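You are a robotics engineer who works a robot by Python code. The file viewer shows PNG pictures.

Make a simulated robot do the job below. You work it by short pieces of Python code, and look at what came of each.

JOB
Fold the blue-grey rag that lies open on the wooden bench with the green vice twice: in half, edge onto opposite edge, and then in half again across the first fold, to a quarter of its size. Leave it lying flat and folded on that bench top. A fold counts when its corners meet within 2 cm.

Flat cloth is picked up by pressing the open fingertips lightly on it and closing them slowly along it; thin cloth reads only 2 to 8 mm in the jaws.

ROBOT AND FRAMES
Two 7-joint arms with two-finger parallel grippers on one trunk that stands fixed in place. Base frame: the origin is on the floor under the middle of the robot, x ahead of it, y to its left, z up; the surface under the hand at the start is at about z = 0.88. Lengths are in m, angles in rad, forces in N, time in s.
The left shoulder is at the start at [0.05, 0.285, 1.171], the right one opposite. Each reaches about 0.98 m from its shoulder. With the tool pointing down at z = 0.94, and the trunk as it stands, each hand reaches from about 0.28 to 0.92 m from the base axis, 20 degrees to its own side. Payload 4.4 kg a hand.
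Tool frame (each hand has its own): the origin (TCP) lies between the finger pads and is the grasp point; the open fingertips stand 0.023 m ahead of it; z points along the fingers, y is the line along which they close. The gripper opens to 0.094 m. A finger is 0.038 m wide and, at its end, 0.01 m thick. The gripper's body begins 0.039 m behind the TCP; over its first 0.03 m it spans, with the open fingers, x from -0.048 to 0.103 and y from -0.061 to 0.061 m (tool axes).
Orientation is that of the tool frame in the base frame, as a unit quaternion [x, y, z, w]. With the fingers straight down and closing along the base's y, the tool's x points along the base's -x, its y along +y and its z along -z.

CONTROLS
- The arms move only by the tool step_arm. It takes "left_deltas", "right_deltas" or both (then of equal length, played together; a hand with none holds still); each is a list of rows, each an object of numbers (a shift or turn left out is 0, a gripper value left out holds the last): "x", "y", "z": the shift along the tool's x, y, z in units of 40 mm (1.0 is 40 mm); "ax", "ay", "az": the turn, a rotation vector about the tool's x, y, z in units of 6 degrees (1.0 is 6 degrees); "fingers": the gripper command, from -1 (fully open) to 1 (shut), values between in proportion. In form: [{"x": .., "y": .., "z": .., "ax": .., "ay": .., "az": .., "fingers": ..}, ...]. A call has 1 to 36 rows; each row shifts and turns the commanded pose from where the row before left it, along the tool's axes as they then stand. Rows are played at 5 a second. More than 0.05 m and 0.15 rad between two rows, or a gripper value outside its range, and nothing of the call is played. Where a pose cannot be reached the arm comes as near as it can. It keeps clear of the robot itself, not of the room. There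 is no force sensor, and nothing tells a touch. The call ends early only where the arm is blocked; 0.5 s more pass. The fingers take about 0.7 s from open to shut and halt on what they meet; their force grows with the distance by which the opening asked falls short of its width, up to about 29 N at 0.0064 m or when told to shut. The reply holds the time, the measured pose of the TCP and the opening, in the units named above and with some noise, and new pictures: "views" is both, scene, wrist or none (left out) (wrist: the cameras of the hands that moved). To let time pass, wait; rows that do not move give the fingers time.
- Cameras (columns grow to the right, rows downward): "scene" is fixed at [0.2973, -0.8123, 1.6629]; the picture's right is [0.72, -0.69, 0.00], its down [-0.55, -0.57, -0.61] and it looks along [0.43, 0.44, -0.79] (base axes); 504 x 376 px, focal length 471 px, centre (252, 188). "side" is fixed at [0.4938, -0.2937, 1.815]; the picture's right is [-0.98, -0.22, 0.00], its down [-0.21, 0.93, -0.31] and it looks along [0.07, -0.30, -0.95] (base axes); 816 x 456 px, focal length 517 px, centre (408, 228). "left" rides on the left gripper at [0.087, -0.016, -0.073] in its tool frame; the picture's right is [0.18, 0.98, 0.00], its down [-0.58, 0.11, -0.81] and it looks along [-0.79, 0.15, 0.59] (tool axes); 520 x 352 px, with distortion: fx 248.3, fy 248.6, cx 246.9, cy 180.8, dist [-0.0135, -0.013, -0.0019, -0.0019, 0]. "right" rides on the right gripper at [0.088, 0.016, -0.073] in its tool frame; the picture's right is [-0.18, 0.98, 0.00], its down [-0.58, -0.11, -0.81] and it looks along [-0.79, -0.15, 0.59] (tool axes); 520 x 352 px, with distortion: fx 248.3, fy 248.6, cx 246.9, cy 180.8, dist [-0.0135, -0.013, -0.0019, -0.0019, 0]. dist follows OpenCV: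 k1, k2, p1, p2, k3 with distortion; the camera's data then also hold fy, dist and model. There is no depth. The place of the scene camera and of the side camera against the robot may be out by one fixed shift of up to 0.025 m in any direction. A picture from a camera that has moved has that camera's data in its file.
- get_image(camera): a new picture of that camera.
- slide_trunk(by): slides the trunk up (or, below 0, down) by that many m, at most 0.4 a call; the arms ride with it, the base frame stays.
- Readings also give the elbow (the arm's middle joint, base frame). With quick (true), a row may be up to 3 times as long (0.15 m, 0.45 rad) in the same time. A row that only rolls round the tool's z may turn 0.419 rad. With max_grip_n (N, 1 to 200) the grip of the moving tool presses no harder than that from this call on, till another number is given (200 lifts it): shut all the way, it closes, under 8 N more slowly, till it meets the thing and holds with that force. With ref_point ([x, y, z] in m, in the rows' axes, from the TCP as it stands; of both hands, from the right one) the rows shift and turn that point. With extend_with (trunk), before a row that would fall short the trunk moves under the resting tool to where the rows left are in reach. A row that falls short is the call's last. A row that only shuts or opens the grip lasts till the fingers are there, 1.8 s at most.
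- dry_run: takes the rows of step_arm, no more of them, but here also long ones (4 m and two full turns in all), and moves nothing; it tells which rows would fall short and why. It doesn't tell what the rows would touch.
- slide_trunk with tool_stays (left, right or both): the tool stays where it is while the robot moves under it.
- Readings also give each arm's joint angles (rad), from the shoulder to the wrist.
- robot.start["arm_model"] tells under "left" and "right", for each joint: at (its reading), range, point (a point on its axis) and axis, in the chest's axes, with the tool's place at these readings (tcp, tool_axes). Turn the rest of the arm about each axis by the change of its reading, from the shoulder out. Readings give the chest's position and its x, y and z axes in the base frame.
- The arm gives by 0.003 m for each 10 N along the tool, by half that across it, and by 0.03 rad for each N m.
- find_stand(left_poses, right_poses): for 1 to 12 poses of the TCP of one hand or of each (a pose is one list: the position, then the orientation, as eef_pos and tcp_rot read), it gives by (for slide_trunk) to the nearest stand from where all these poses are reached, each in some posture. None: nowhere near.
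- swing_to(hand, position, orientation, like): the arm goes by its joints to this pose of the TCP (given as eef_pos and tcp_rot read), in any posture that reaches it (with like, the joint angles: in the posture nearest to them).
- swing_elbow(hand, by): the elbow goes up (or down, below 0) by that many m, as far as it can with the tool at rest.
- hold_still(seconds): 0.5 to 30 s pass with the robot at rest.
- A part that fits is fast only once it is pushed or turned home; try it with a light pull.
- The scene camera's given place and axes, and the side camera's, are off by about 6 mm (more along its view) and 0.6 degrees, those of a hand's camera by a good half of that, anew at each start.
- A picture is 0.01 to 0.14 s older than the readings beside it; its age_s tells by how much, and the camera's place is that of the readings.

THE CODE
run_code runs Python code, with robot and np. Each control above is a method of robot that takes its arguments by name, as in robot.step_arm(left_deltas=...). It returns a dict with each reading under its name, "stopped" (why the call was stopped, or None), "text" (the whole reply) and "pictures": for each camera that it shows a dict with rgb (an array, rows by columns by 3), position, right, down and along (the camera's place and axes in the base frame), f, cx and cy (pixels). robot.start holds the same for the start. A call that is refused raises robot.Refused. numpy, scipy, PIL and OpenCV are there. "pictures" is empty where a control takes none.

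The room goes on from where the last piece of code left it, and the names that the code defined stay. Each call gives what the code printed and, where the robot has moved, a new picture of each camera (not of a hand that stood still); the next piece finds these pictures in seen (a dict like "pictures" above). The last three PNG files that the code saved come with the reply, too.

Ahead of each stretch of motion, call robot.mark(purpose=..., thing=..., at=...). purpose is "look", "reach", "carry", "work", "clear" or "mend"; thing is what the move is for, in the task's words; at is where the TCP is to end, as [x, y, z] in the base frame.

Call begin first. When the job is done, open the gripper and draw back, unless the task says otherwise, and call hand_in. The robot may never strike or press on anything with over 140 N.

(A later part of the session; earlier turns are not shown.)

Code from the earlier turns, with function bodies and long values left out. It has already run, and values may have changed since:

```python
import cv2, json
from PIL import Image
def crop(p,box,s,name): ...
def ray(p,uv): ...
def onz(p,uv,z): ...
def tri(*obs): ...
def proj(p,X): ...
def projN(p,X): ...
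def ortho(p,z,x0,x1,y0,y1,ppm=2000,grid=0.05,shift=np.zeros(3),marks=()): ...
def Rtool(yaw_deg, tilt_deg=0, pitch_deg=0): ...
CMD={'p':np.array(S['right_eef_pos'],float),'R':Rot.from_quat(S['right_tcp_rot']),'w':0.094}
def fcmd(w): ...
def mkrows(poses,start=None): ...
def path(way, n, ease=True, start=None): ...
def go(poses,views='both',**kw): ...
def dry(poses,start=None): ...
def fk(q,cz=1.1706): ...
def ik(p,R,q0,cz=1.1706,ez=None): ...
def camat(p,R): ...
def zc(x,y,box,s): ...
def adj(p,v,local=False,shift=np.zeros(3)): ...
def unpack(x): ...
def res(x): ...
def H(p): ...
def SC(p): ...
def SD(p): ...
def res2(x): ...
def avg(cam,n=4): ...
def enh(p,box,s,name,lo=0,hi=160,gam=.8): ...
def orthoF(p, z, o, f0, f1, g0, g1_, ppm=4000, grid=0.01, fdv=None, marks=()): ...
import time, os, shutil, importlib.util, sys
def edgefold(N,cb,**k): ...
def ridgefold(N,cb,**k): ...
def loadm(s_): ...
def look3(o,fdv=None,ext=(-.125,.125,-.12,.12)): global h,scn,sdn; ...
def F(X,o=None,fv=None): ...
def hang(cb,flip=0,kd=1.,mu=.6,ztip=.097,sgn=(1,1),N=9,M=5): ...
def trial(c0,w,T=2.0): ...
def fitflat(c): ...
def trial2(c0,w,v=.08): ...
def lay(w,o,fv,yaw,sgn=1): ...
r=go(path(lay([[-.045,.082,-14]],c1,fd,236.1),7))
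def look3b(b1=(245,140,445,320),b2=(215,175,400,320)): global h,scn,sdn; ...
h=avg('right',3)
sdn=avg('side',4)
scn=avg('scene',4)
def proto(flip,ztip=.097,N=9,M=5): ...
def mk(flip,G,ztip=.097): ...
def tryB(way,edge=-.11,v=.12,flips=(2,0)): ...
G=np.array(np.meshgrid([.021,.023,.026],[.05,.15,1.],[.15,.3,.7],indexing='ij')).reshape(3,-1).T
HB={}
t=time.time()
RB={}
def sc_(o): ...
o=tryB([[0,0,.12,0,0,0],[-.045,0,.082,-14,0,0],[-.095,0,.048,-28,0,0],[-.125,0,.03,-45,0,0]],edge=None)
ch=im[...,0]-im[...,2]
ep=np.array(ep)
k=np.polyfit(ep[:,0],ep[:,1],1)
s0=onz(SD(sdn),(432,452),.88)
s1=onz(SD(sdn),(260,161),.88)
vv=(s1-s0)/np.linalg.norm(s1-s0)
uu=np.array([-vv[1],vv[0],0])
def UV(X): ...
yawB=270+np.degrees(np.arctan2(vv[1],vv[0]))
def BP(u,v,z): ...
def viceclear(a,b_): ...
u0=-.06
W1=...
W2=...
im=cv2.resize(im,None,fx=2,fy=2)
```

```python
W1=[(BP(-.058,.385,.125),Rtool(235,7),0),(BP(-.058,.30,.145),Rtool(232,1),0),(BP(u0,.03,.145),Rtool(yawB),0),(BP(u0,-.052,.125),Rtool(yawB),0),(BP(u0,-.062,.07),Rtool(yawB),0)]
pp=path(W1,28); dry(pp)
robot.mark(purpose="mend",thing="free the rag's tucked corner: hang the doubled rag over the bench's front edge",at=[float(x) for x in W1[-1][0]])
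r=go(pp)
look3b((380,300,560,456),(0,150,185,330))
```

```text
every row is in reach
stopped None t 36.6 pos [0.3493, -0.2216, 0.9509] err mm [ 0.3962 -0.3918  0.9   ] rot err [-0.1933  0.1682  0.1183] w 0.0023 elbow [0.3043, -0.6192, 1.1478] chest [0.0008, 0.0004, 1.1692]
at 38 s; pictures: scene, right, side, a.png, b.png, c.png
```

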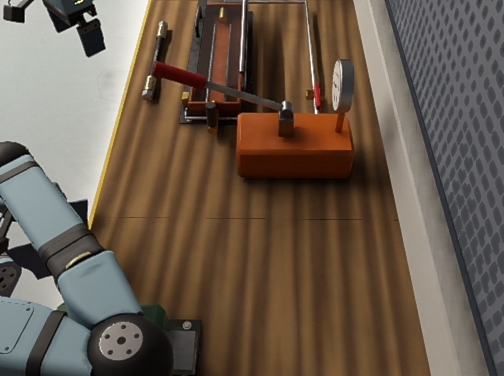

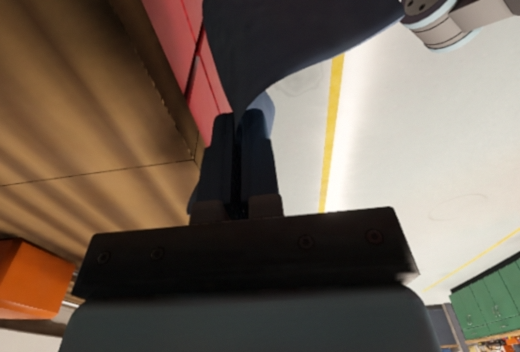

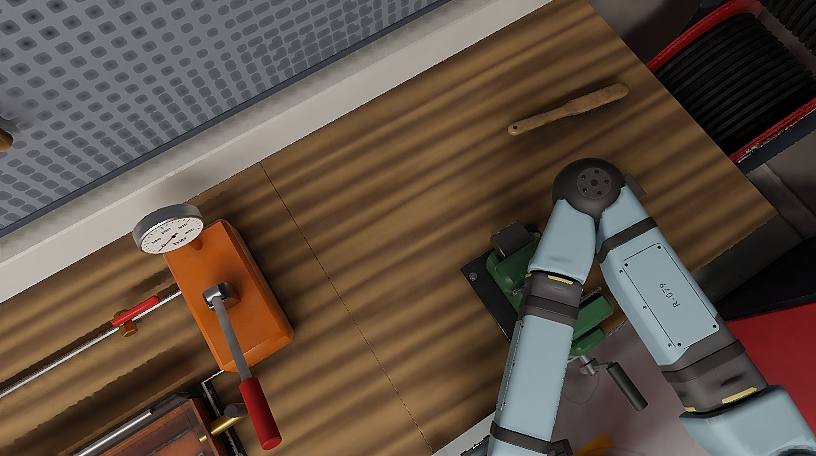

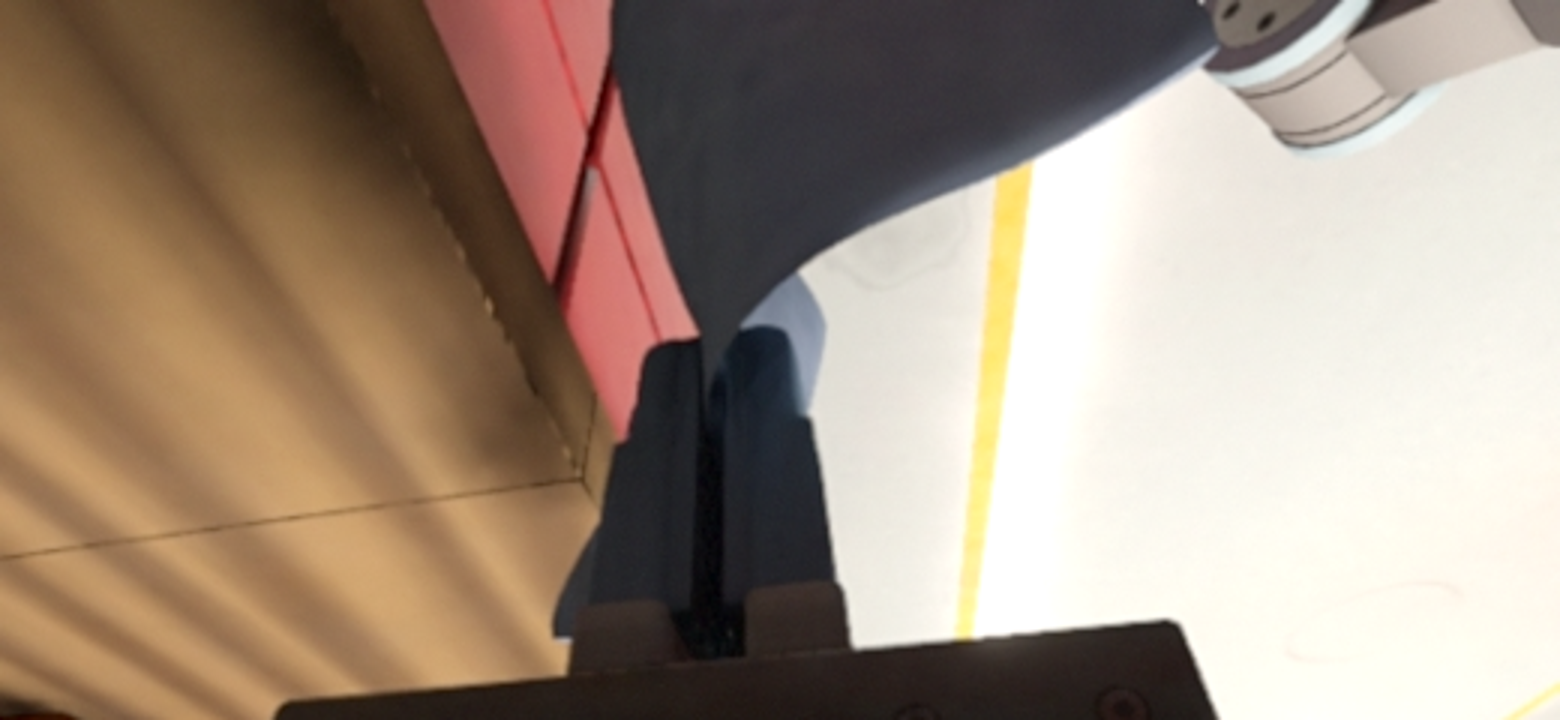

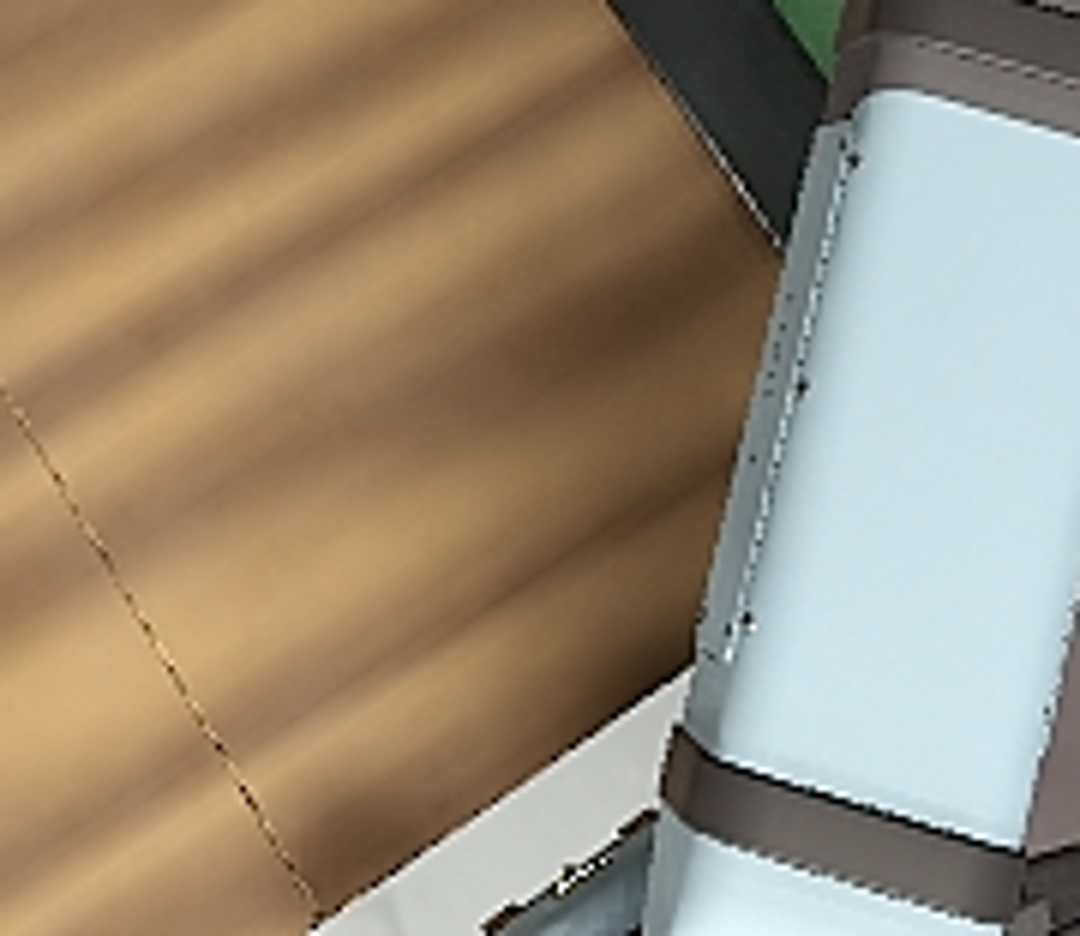

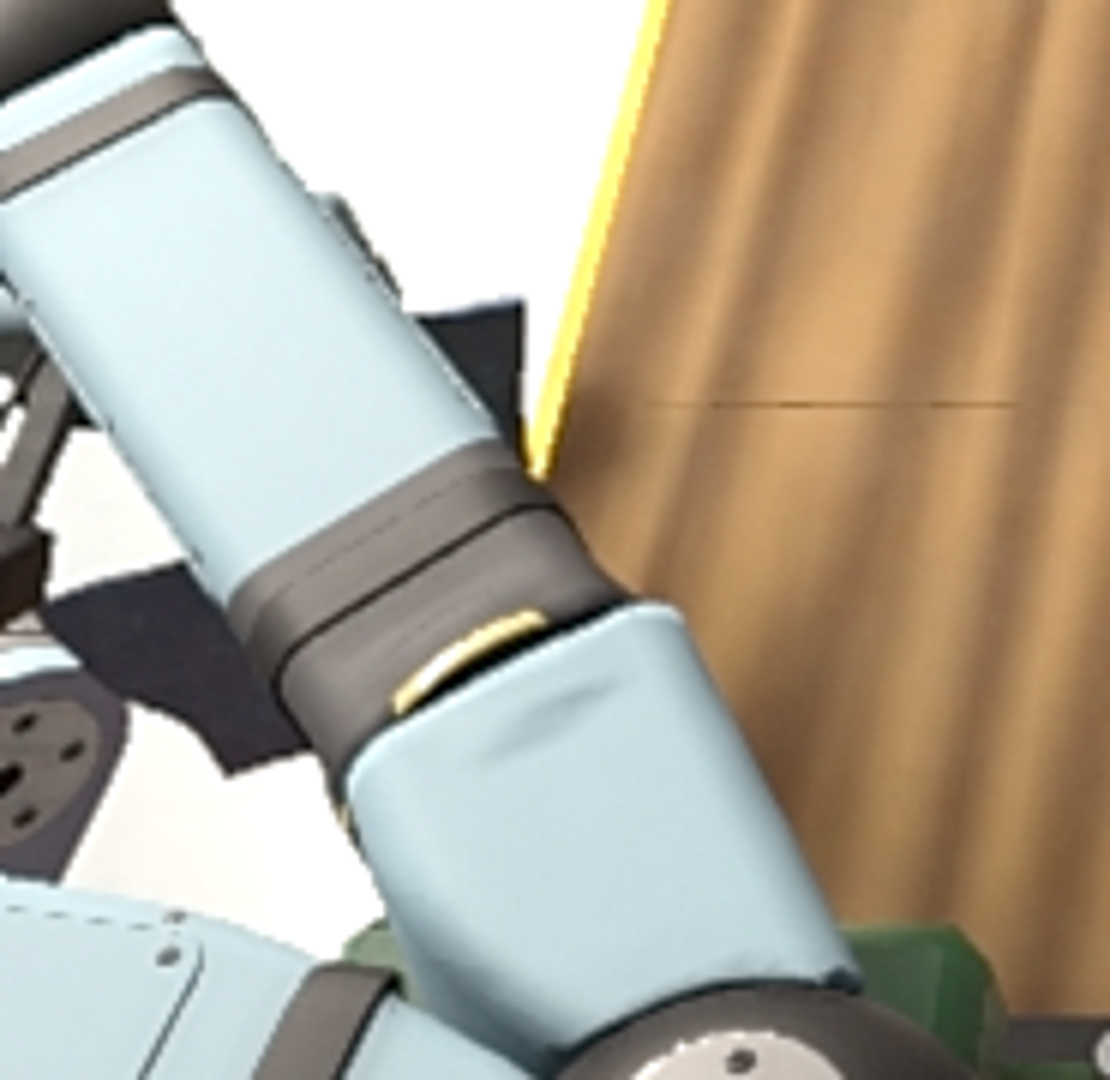

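```python
robot.mark(purpose="work",thing="first fold of the rag: draw it over the bench edge and lay it flat",at=[float(x) for x in BP(u0,.19,.03)])
r=go(path([(BP(u0,-.005,.07),Rtool(yawB,-22),0),(BP(u0,.025,.063),Rtool(yawB,-26),0)],11))
look3b((380,300,560,456),(0,150,185,330))
```

```text
stopped None t 40.7 pos [0.4102, -0.2832, 0.9432] err mm [ 0.0092 -0.2431  0.2   ] rot err [-0.1167 -0.0169  0.0208] w 0.0023 elbow [0.2357, -0.6607, 1.1415] chest [-0.0008, 0.0011, 1.1672]
at 41 s; pictures: scene, right, side, a.png, b.png, c.png
```

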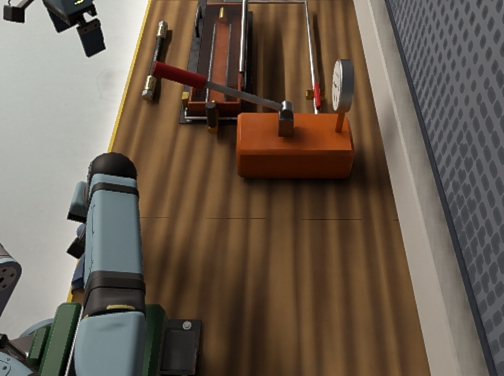

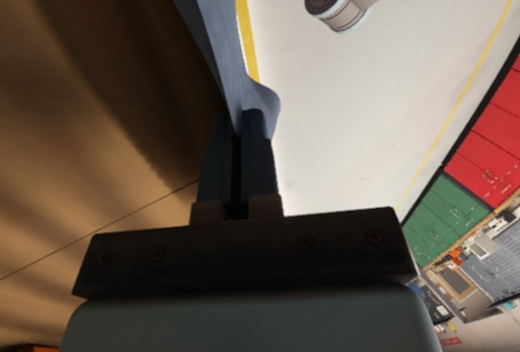

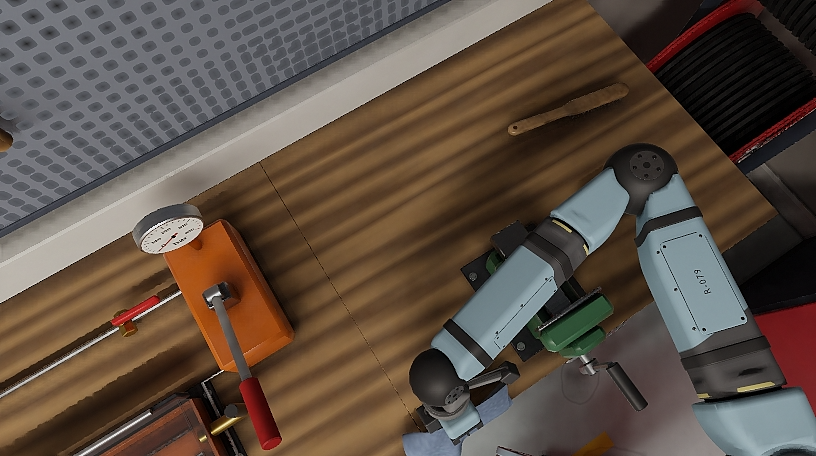

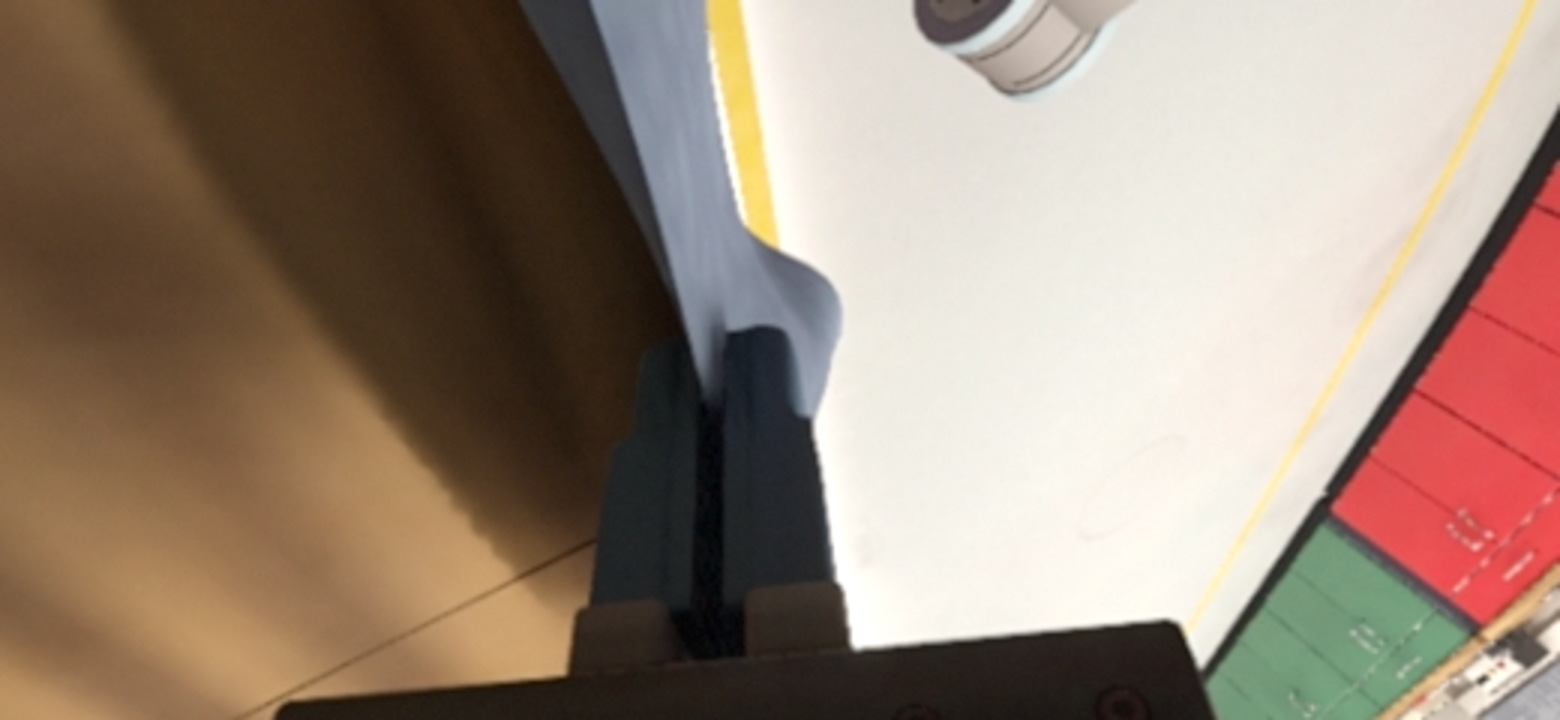

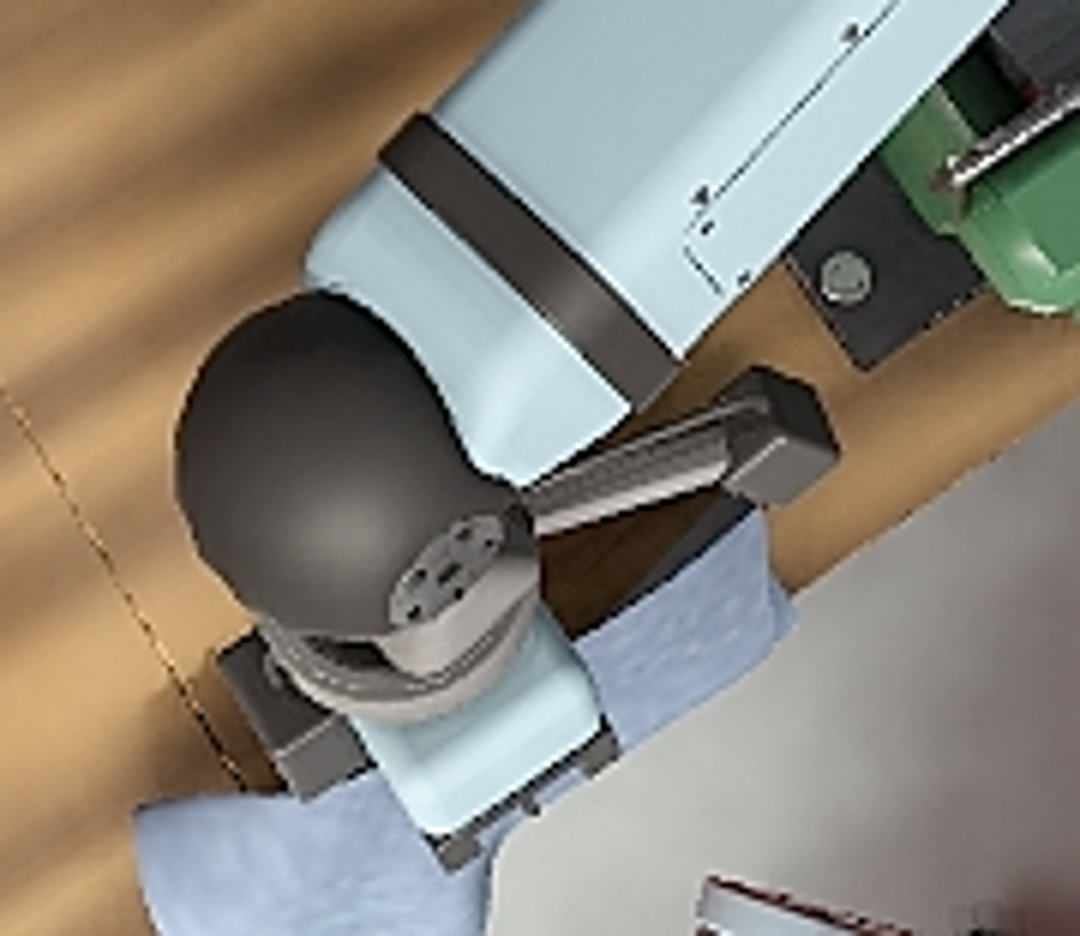

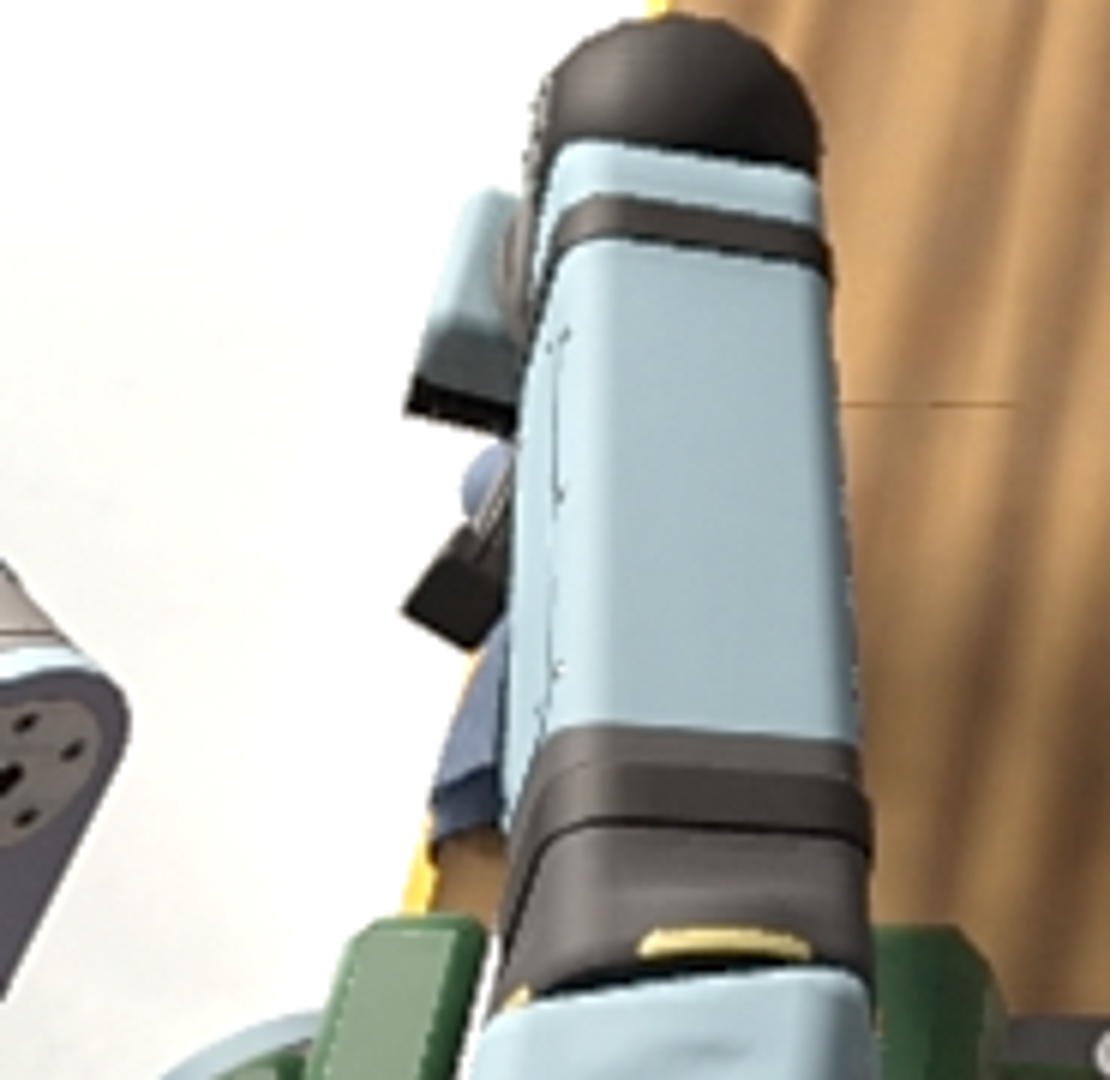

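```python
r=go(path([(BP(u0,.07,.044),Rtool(yawB,-29),0)],7))
look3b((360,300,540,456),(20,150,205,330))
print('clear',viceclear(np.array(r['right_elbow']),CMD['p']-0.162*CMD['R'].as_matrix()[:,2]))
```

```text
stopped None t 42.5 pos [0.4411, -0.3148, 0.9232] err mm [-0.791   0.0958 -0.8   ] rot err [ 0.3241 -0.0031 -0.137 ] w 0.0023 elbow [0.2331, -0.6662, 1.1394] chest [0.0, -0.0, 1.1703]
clear 0.08590692637965812
at 43 s; pictures: scene, right, side, a.png, b.png, c.png
```

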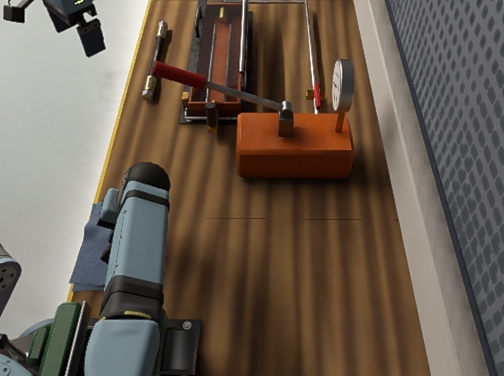

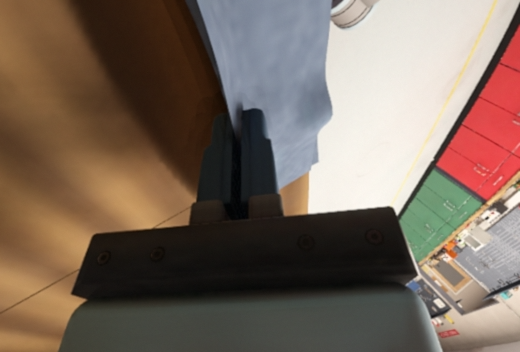

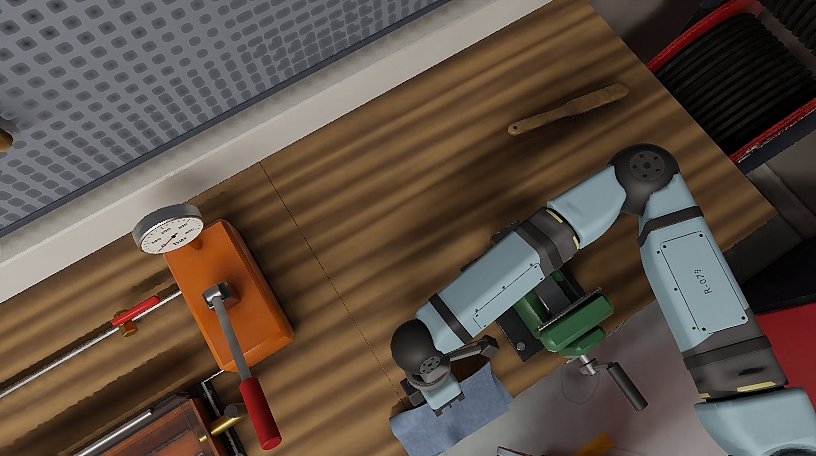

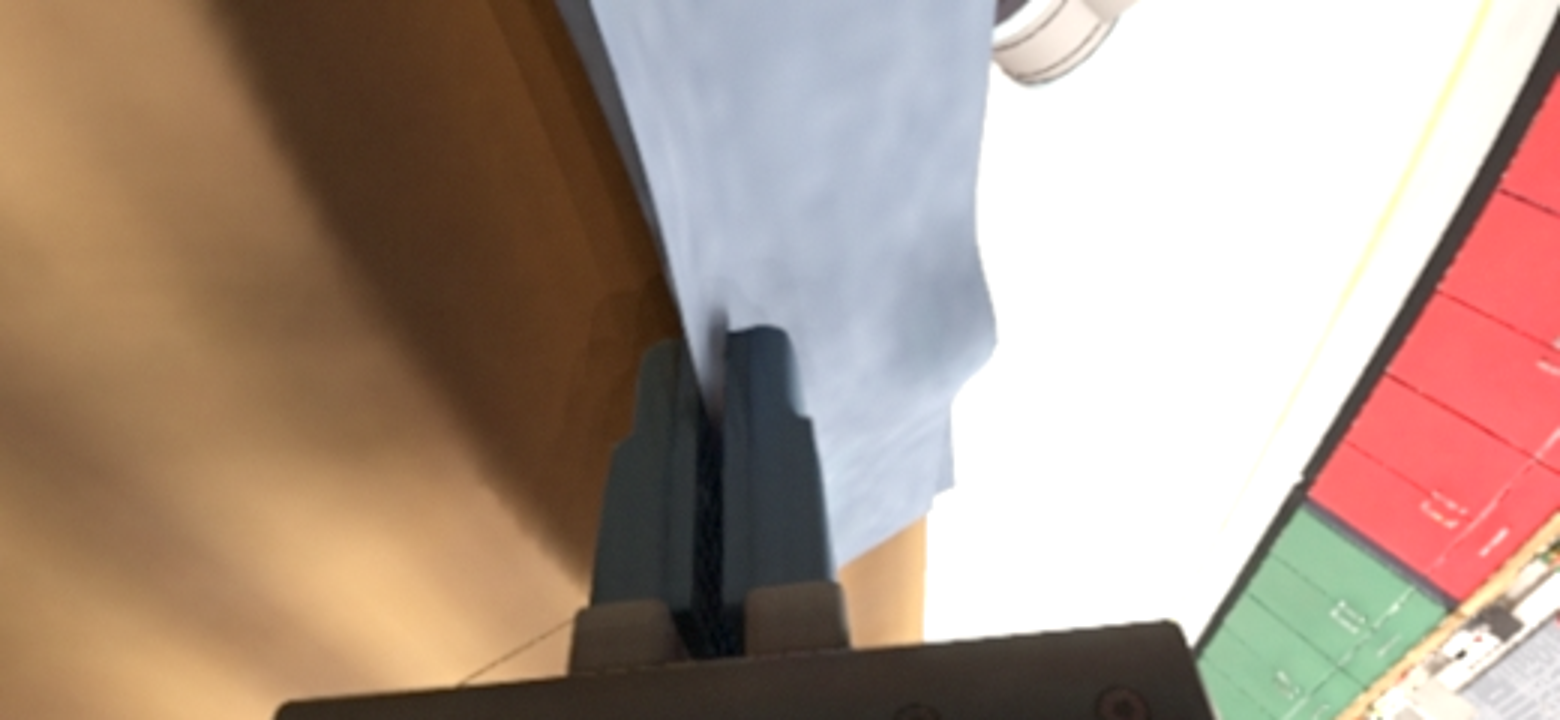

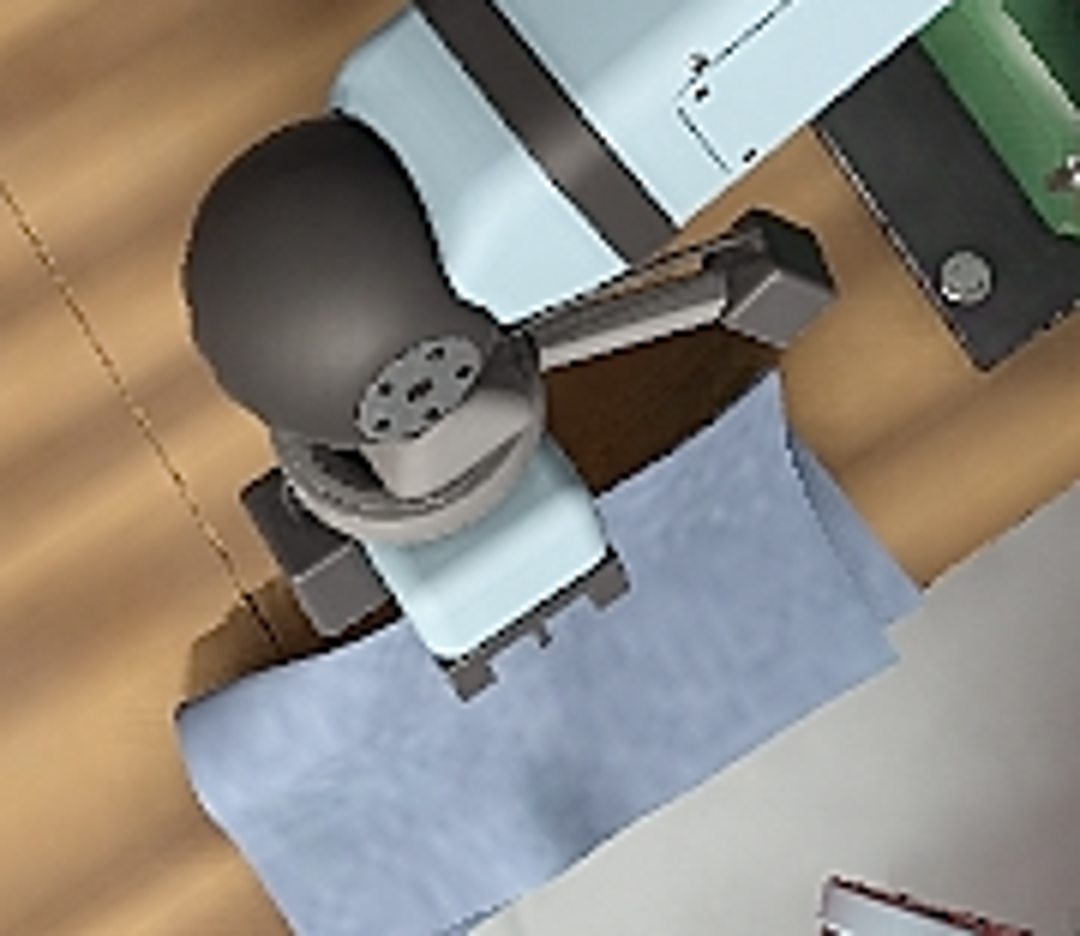

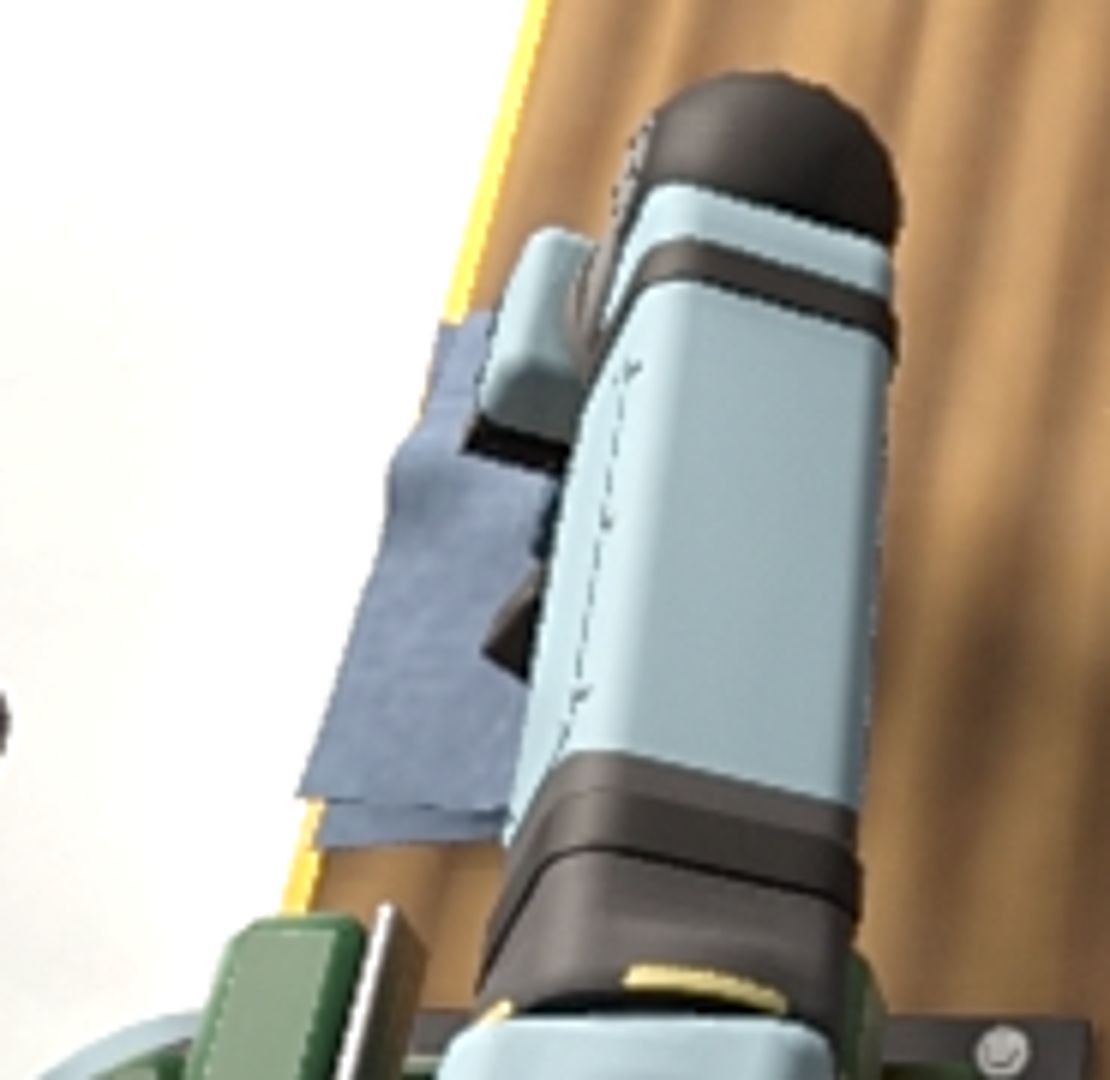

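```python
robot.mark(purpose="work",thing="first fold of the rag: lay it flat on the bench",at=[float(x) for x in BP(u0,.23,.029)])
pp=path([(BP(u0,.125,.031),Rtool(yawB,-35),0),(BP(u0,.23,.029),Rtool(yawB,-39),0)],13); dry(pp)
r=go(pp)
look3b((320,260,520,440),(60,170,245,330))
print('clear',viceclear(np.array(r['right_elbow']),CMD['p']-0.162*CMD['R'].as_matrix()[:,2]),r['right_joint angles'])
```

```text
every row is in reach
stopped None t 45.5 pos [0.5544, -0.4276, 0.909] err mm [-0.2028  0.8566  0.    ] rot err [ 0.2575  0.2175 -0.004 ] w 0.0023 elbow [0.2636, -0.6436, 1.1246] chest [-0.0005, -0.0, 1.1739]
clear 0.08766413177577244 [1.354, 1.072, -1.597, 1.492, 2.11, -1.609, -0.414]
at 45 s; pictures: scene, right, side, a.png, b.png, c.png
```

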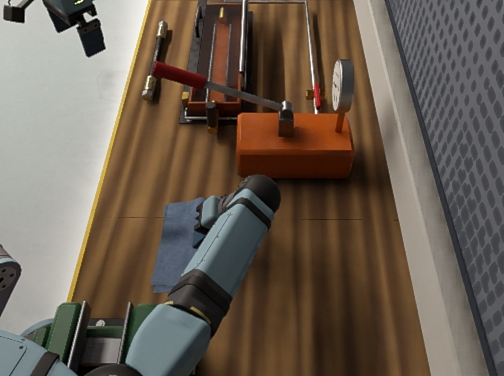

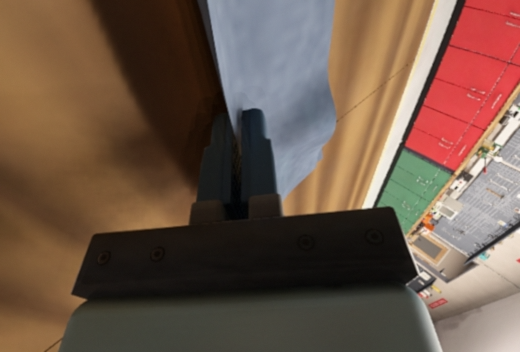

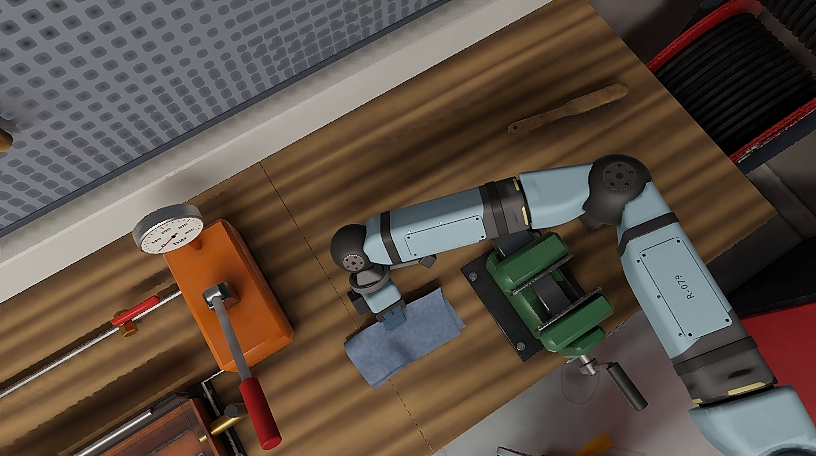

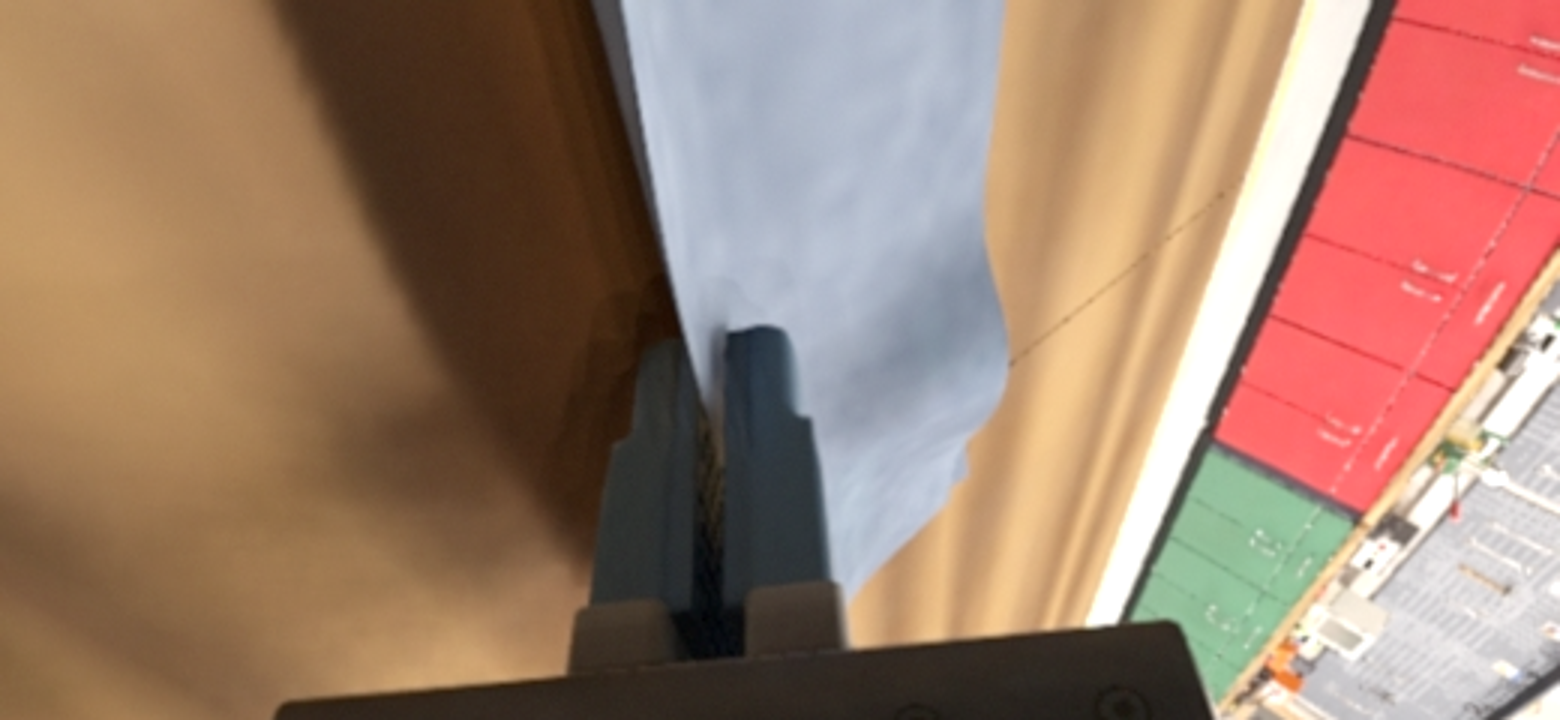

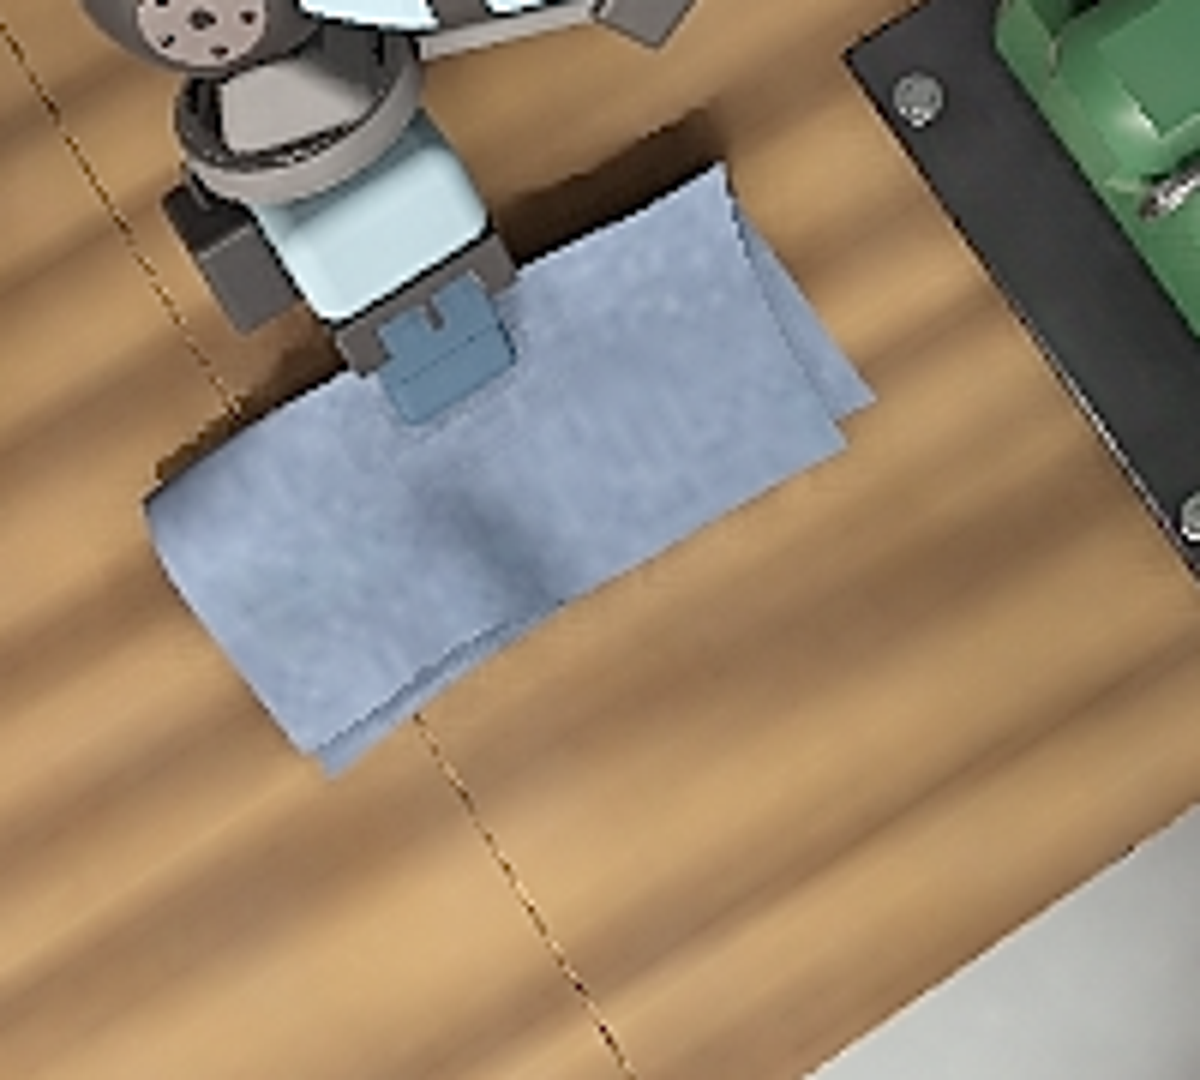

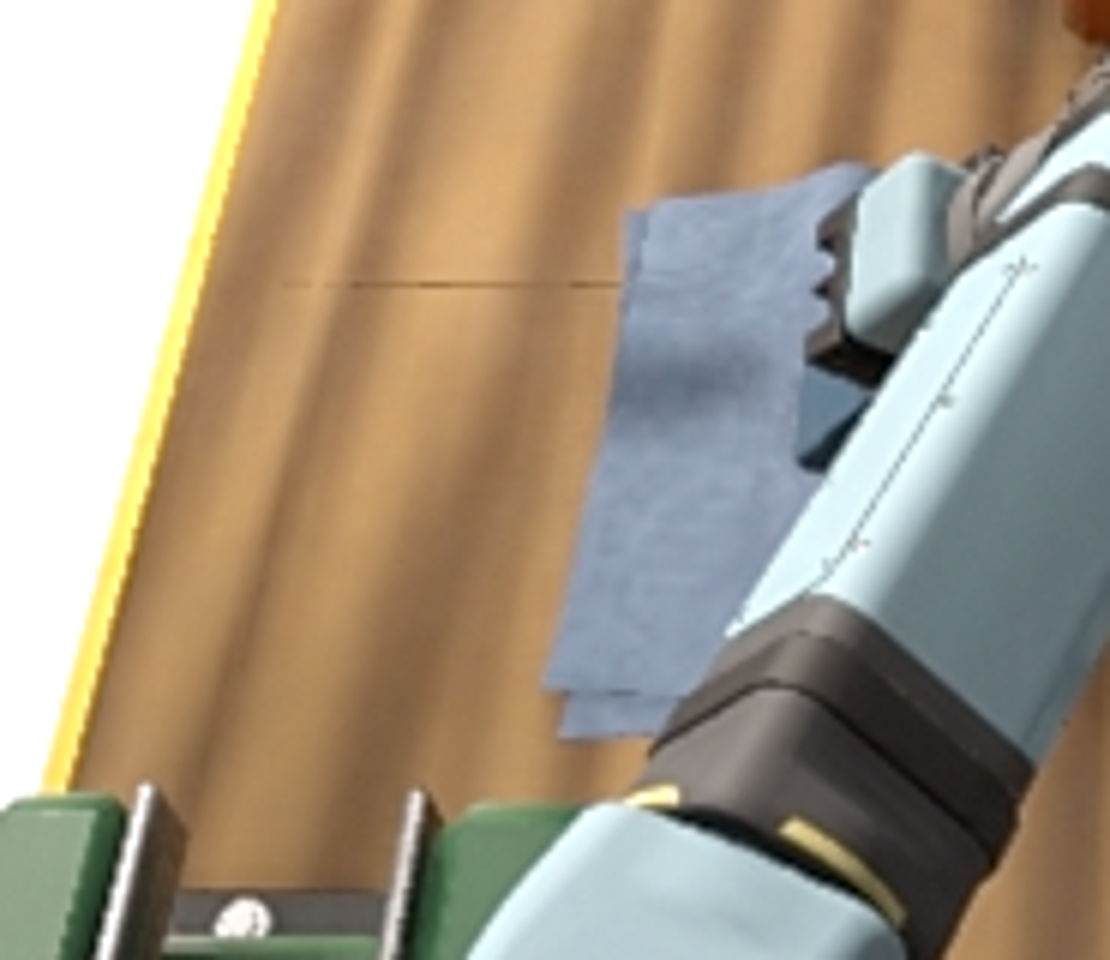

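```python
Rr_=CMD['R']; yt=Rr_.as_matrix()[:,1]; yt=yt*np.sign(yt[2]); p0=CMD['p'].copy()
pp=[(p0+yt*(w-.002)/2+np.array([0,0,.0005]),Rr_,w) for w in (.010,.020,.030,.038)]
pe=pp[-1][0]
pp+=path([(pe+.028*vv+np.array([0,0,.003]),Rr_,.038),(pe+.045*vv+np.array([0,0,.045]),Rtool(yawB,-30),.05)],7,start=dict(p=pe,R=Rr_,w=.038))
robot.mark(purpose="clear",thing="let go of the half-folded rag",at=[float(x) for x in pp[-1][0]])
dry(pp); r=go(pp)
look3b((320,260,520,440),(110,170,295,330))
o2=BP(u0,.19,0)
Image.fromarray(np.hstack([orthoF(p,.883,o2,-.08,.08,-.125,.125,ppm=3600,grid=.02,fdv=vv) for p in (SD(sdn),SC(scn),H(h))])).save('a.png')
```

```text
every row is in reach
stopped None t 48.0 pos [0.5769, -0.45, 0.9665] err mm [0.4512 0.4671 0.6722] rot err [0.0299 0.3028 0.0736] w 0.0503 elbow [0.2594, -0.6472, 1.1516] chest [-0.0005, -0.0001, 1.174]
at 48 s; pictures: scene, right, side, b.png, c.png, a.png
```

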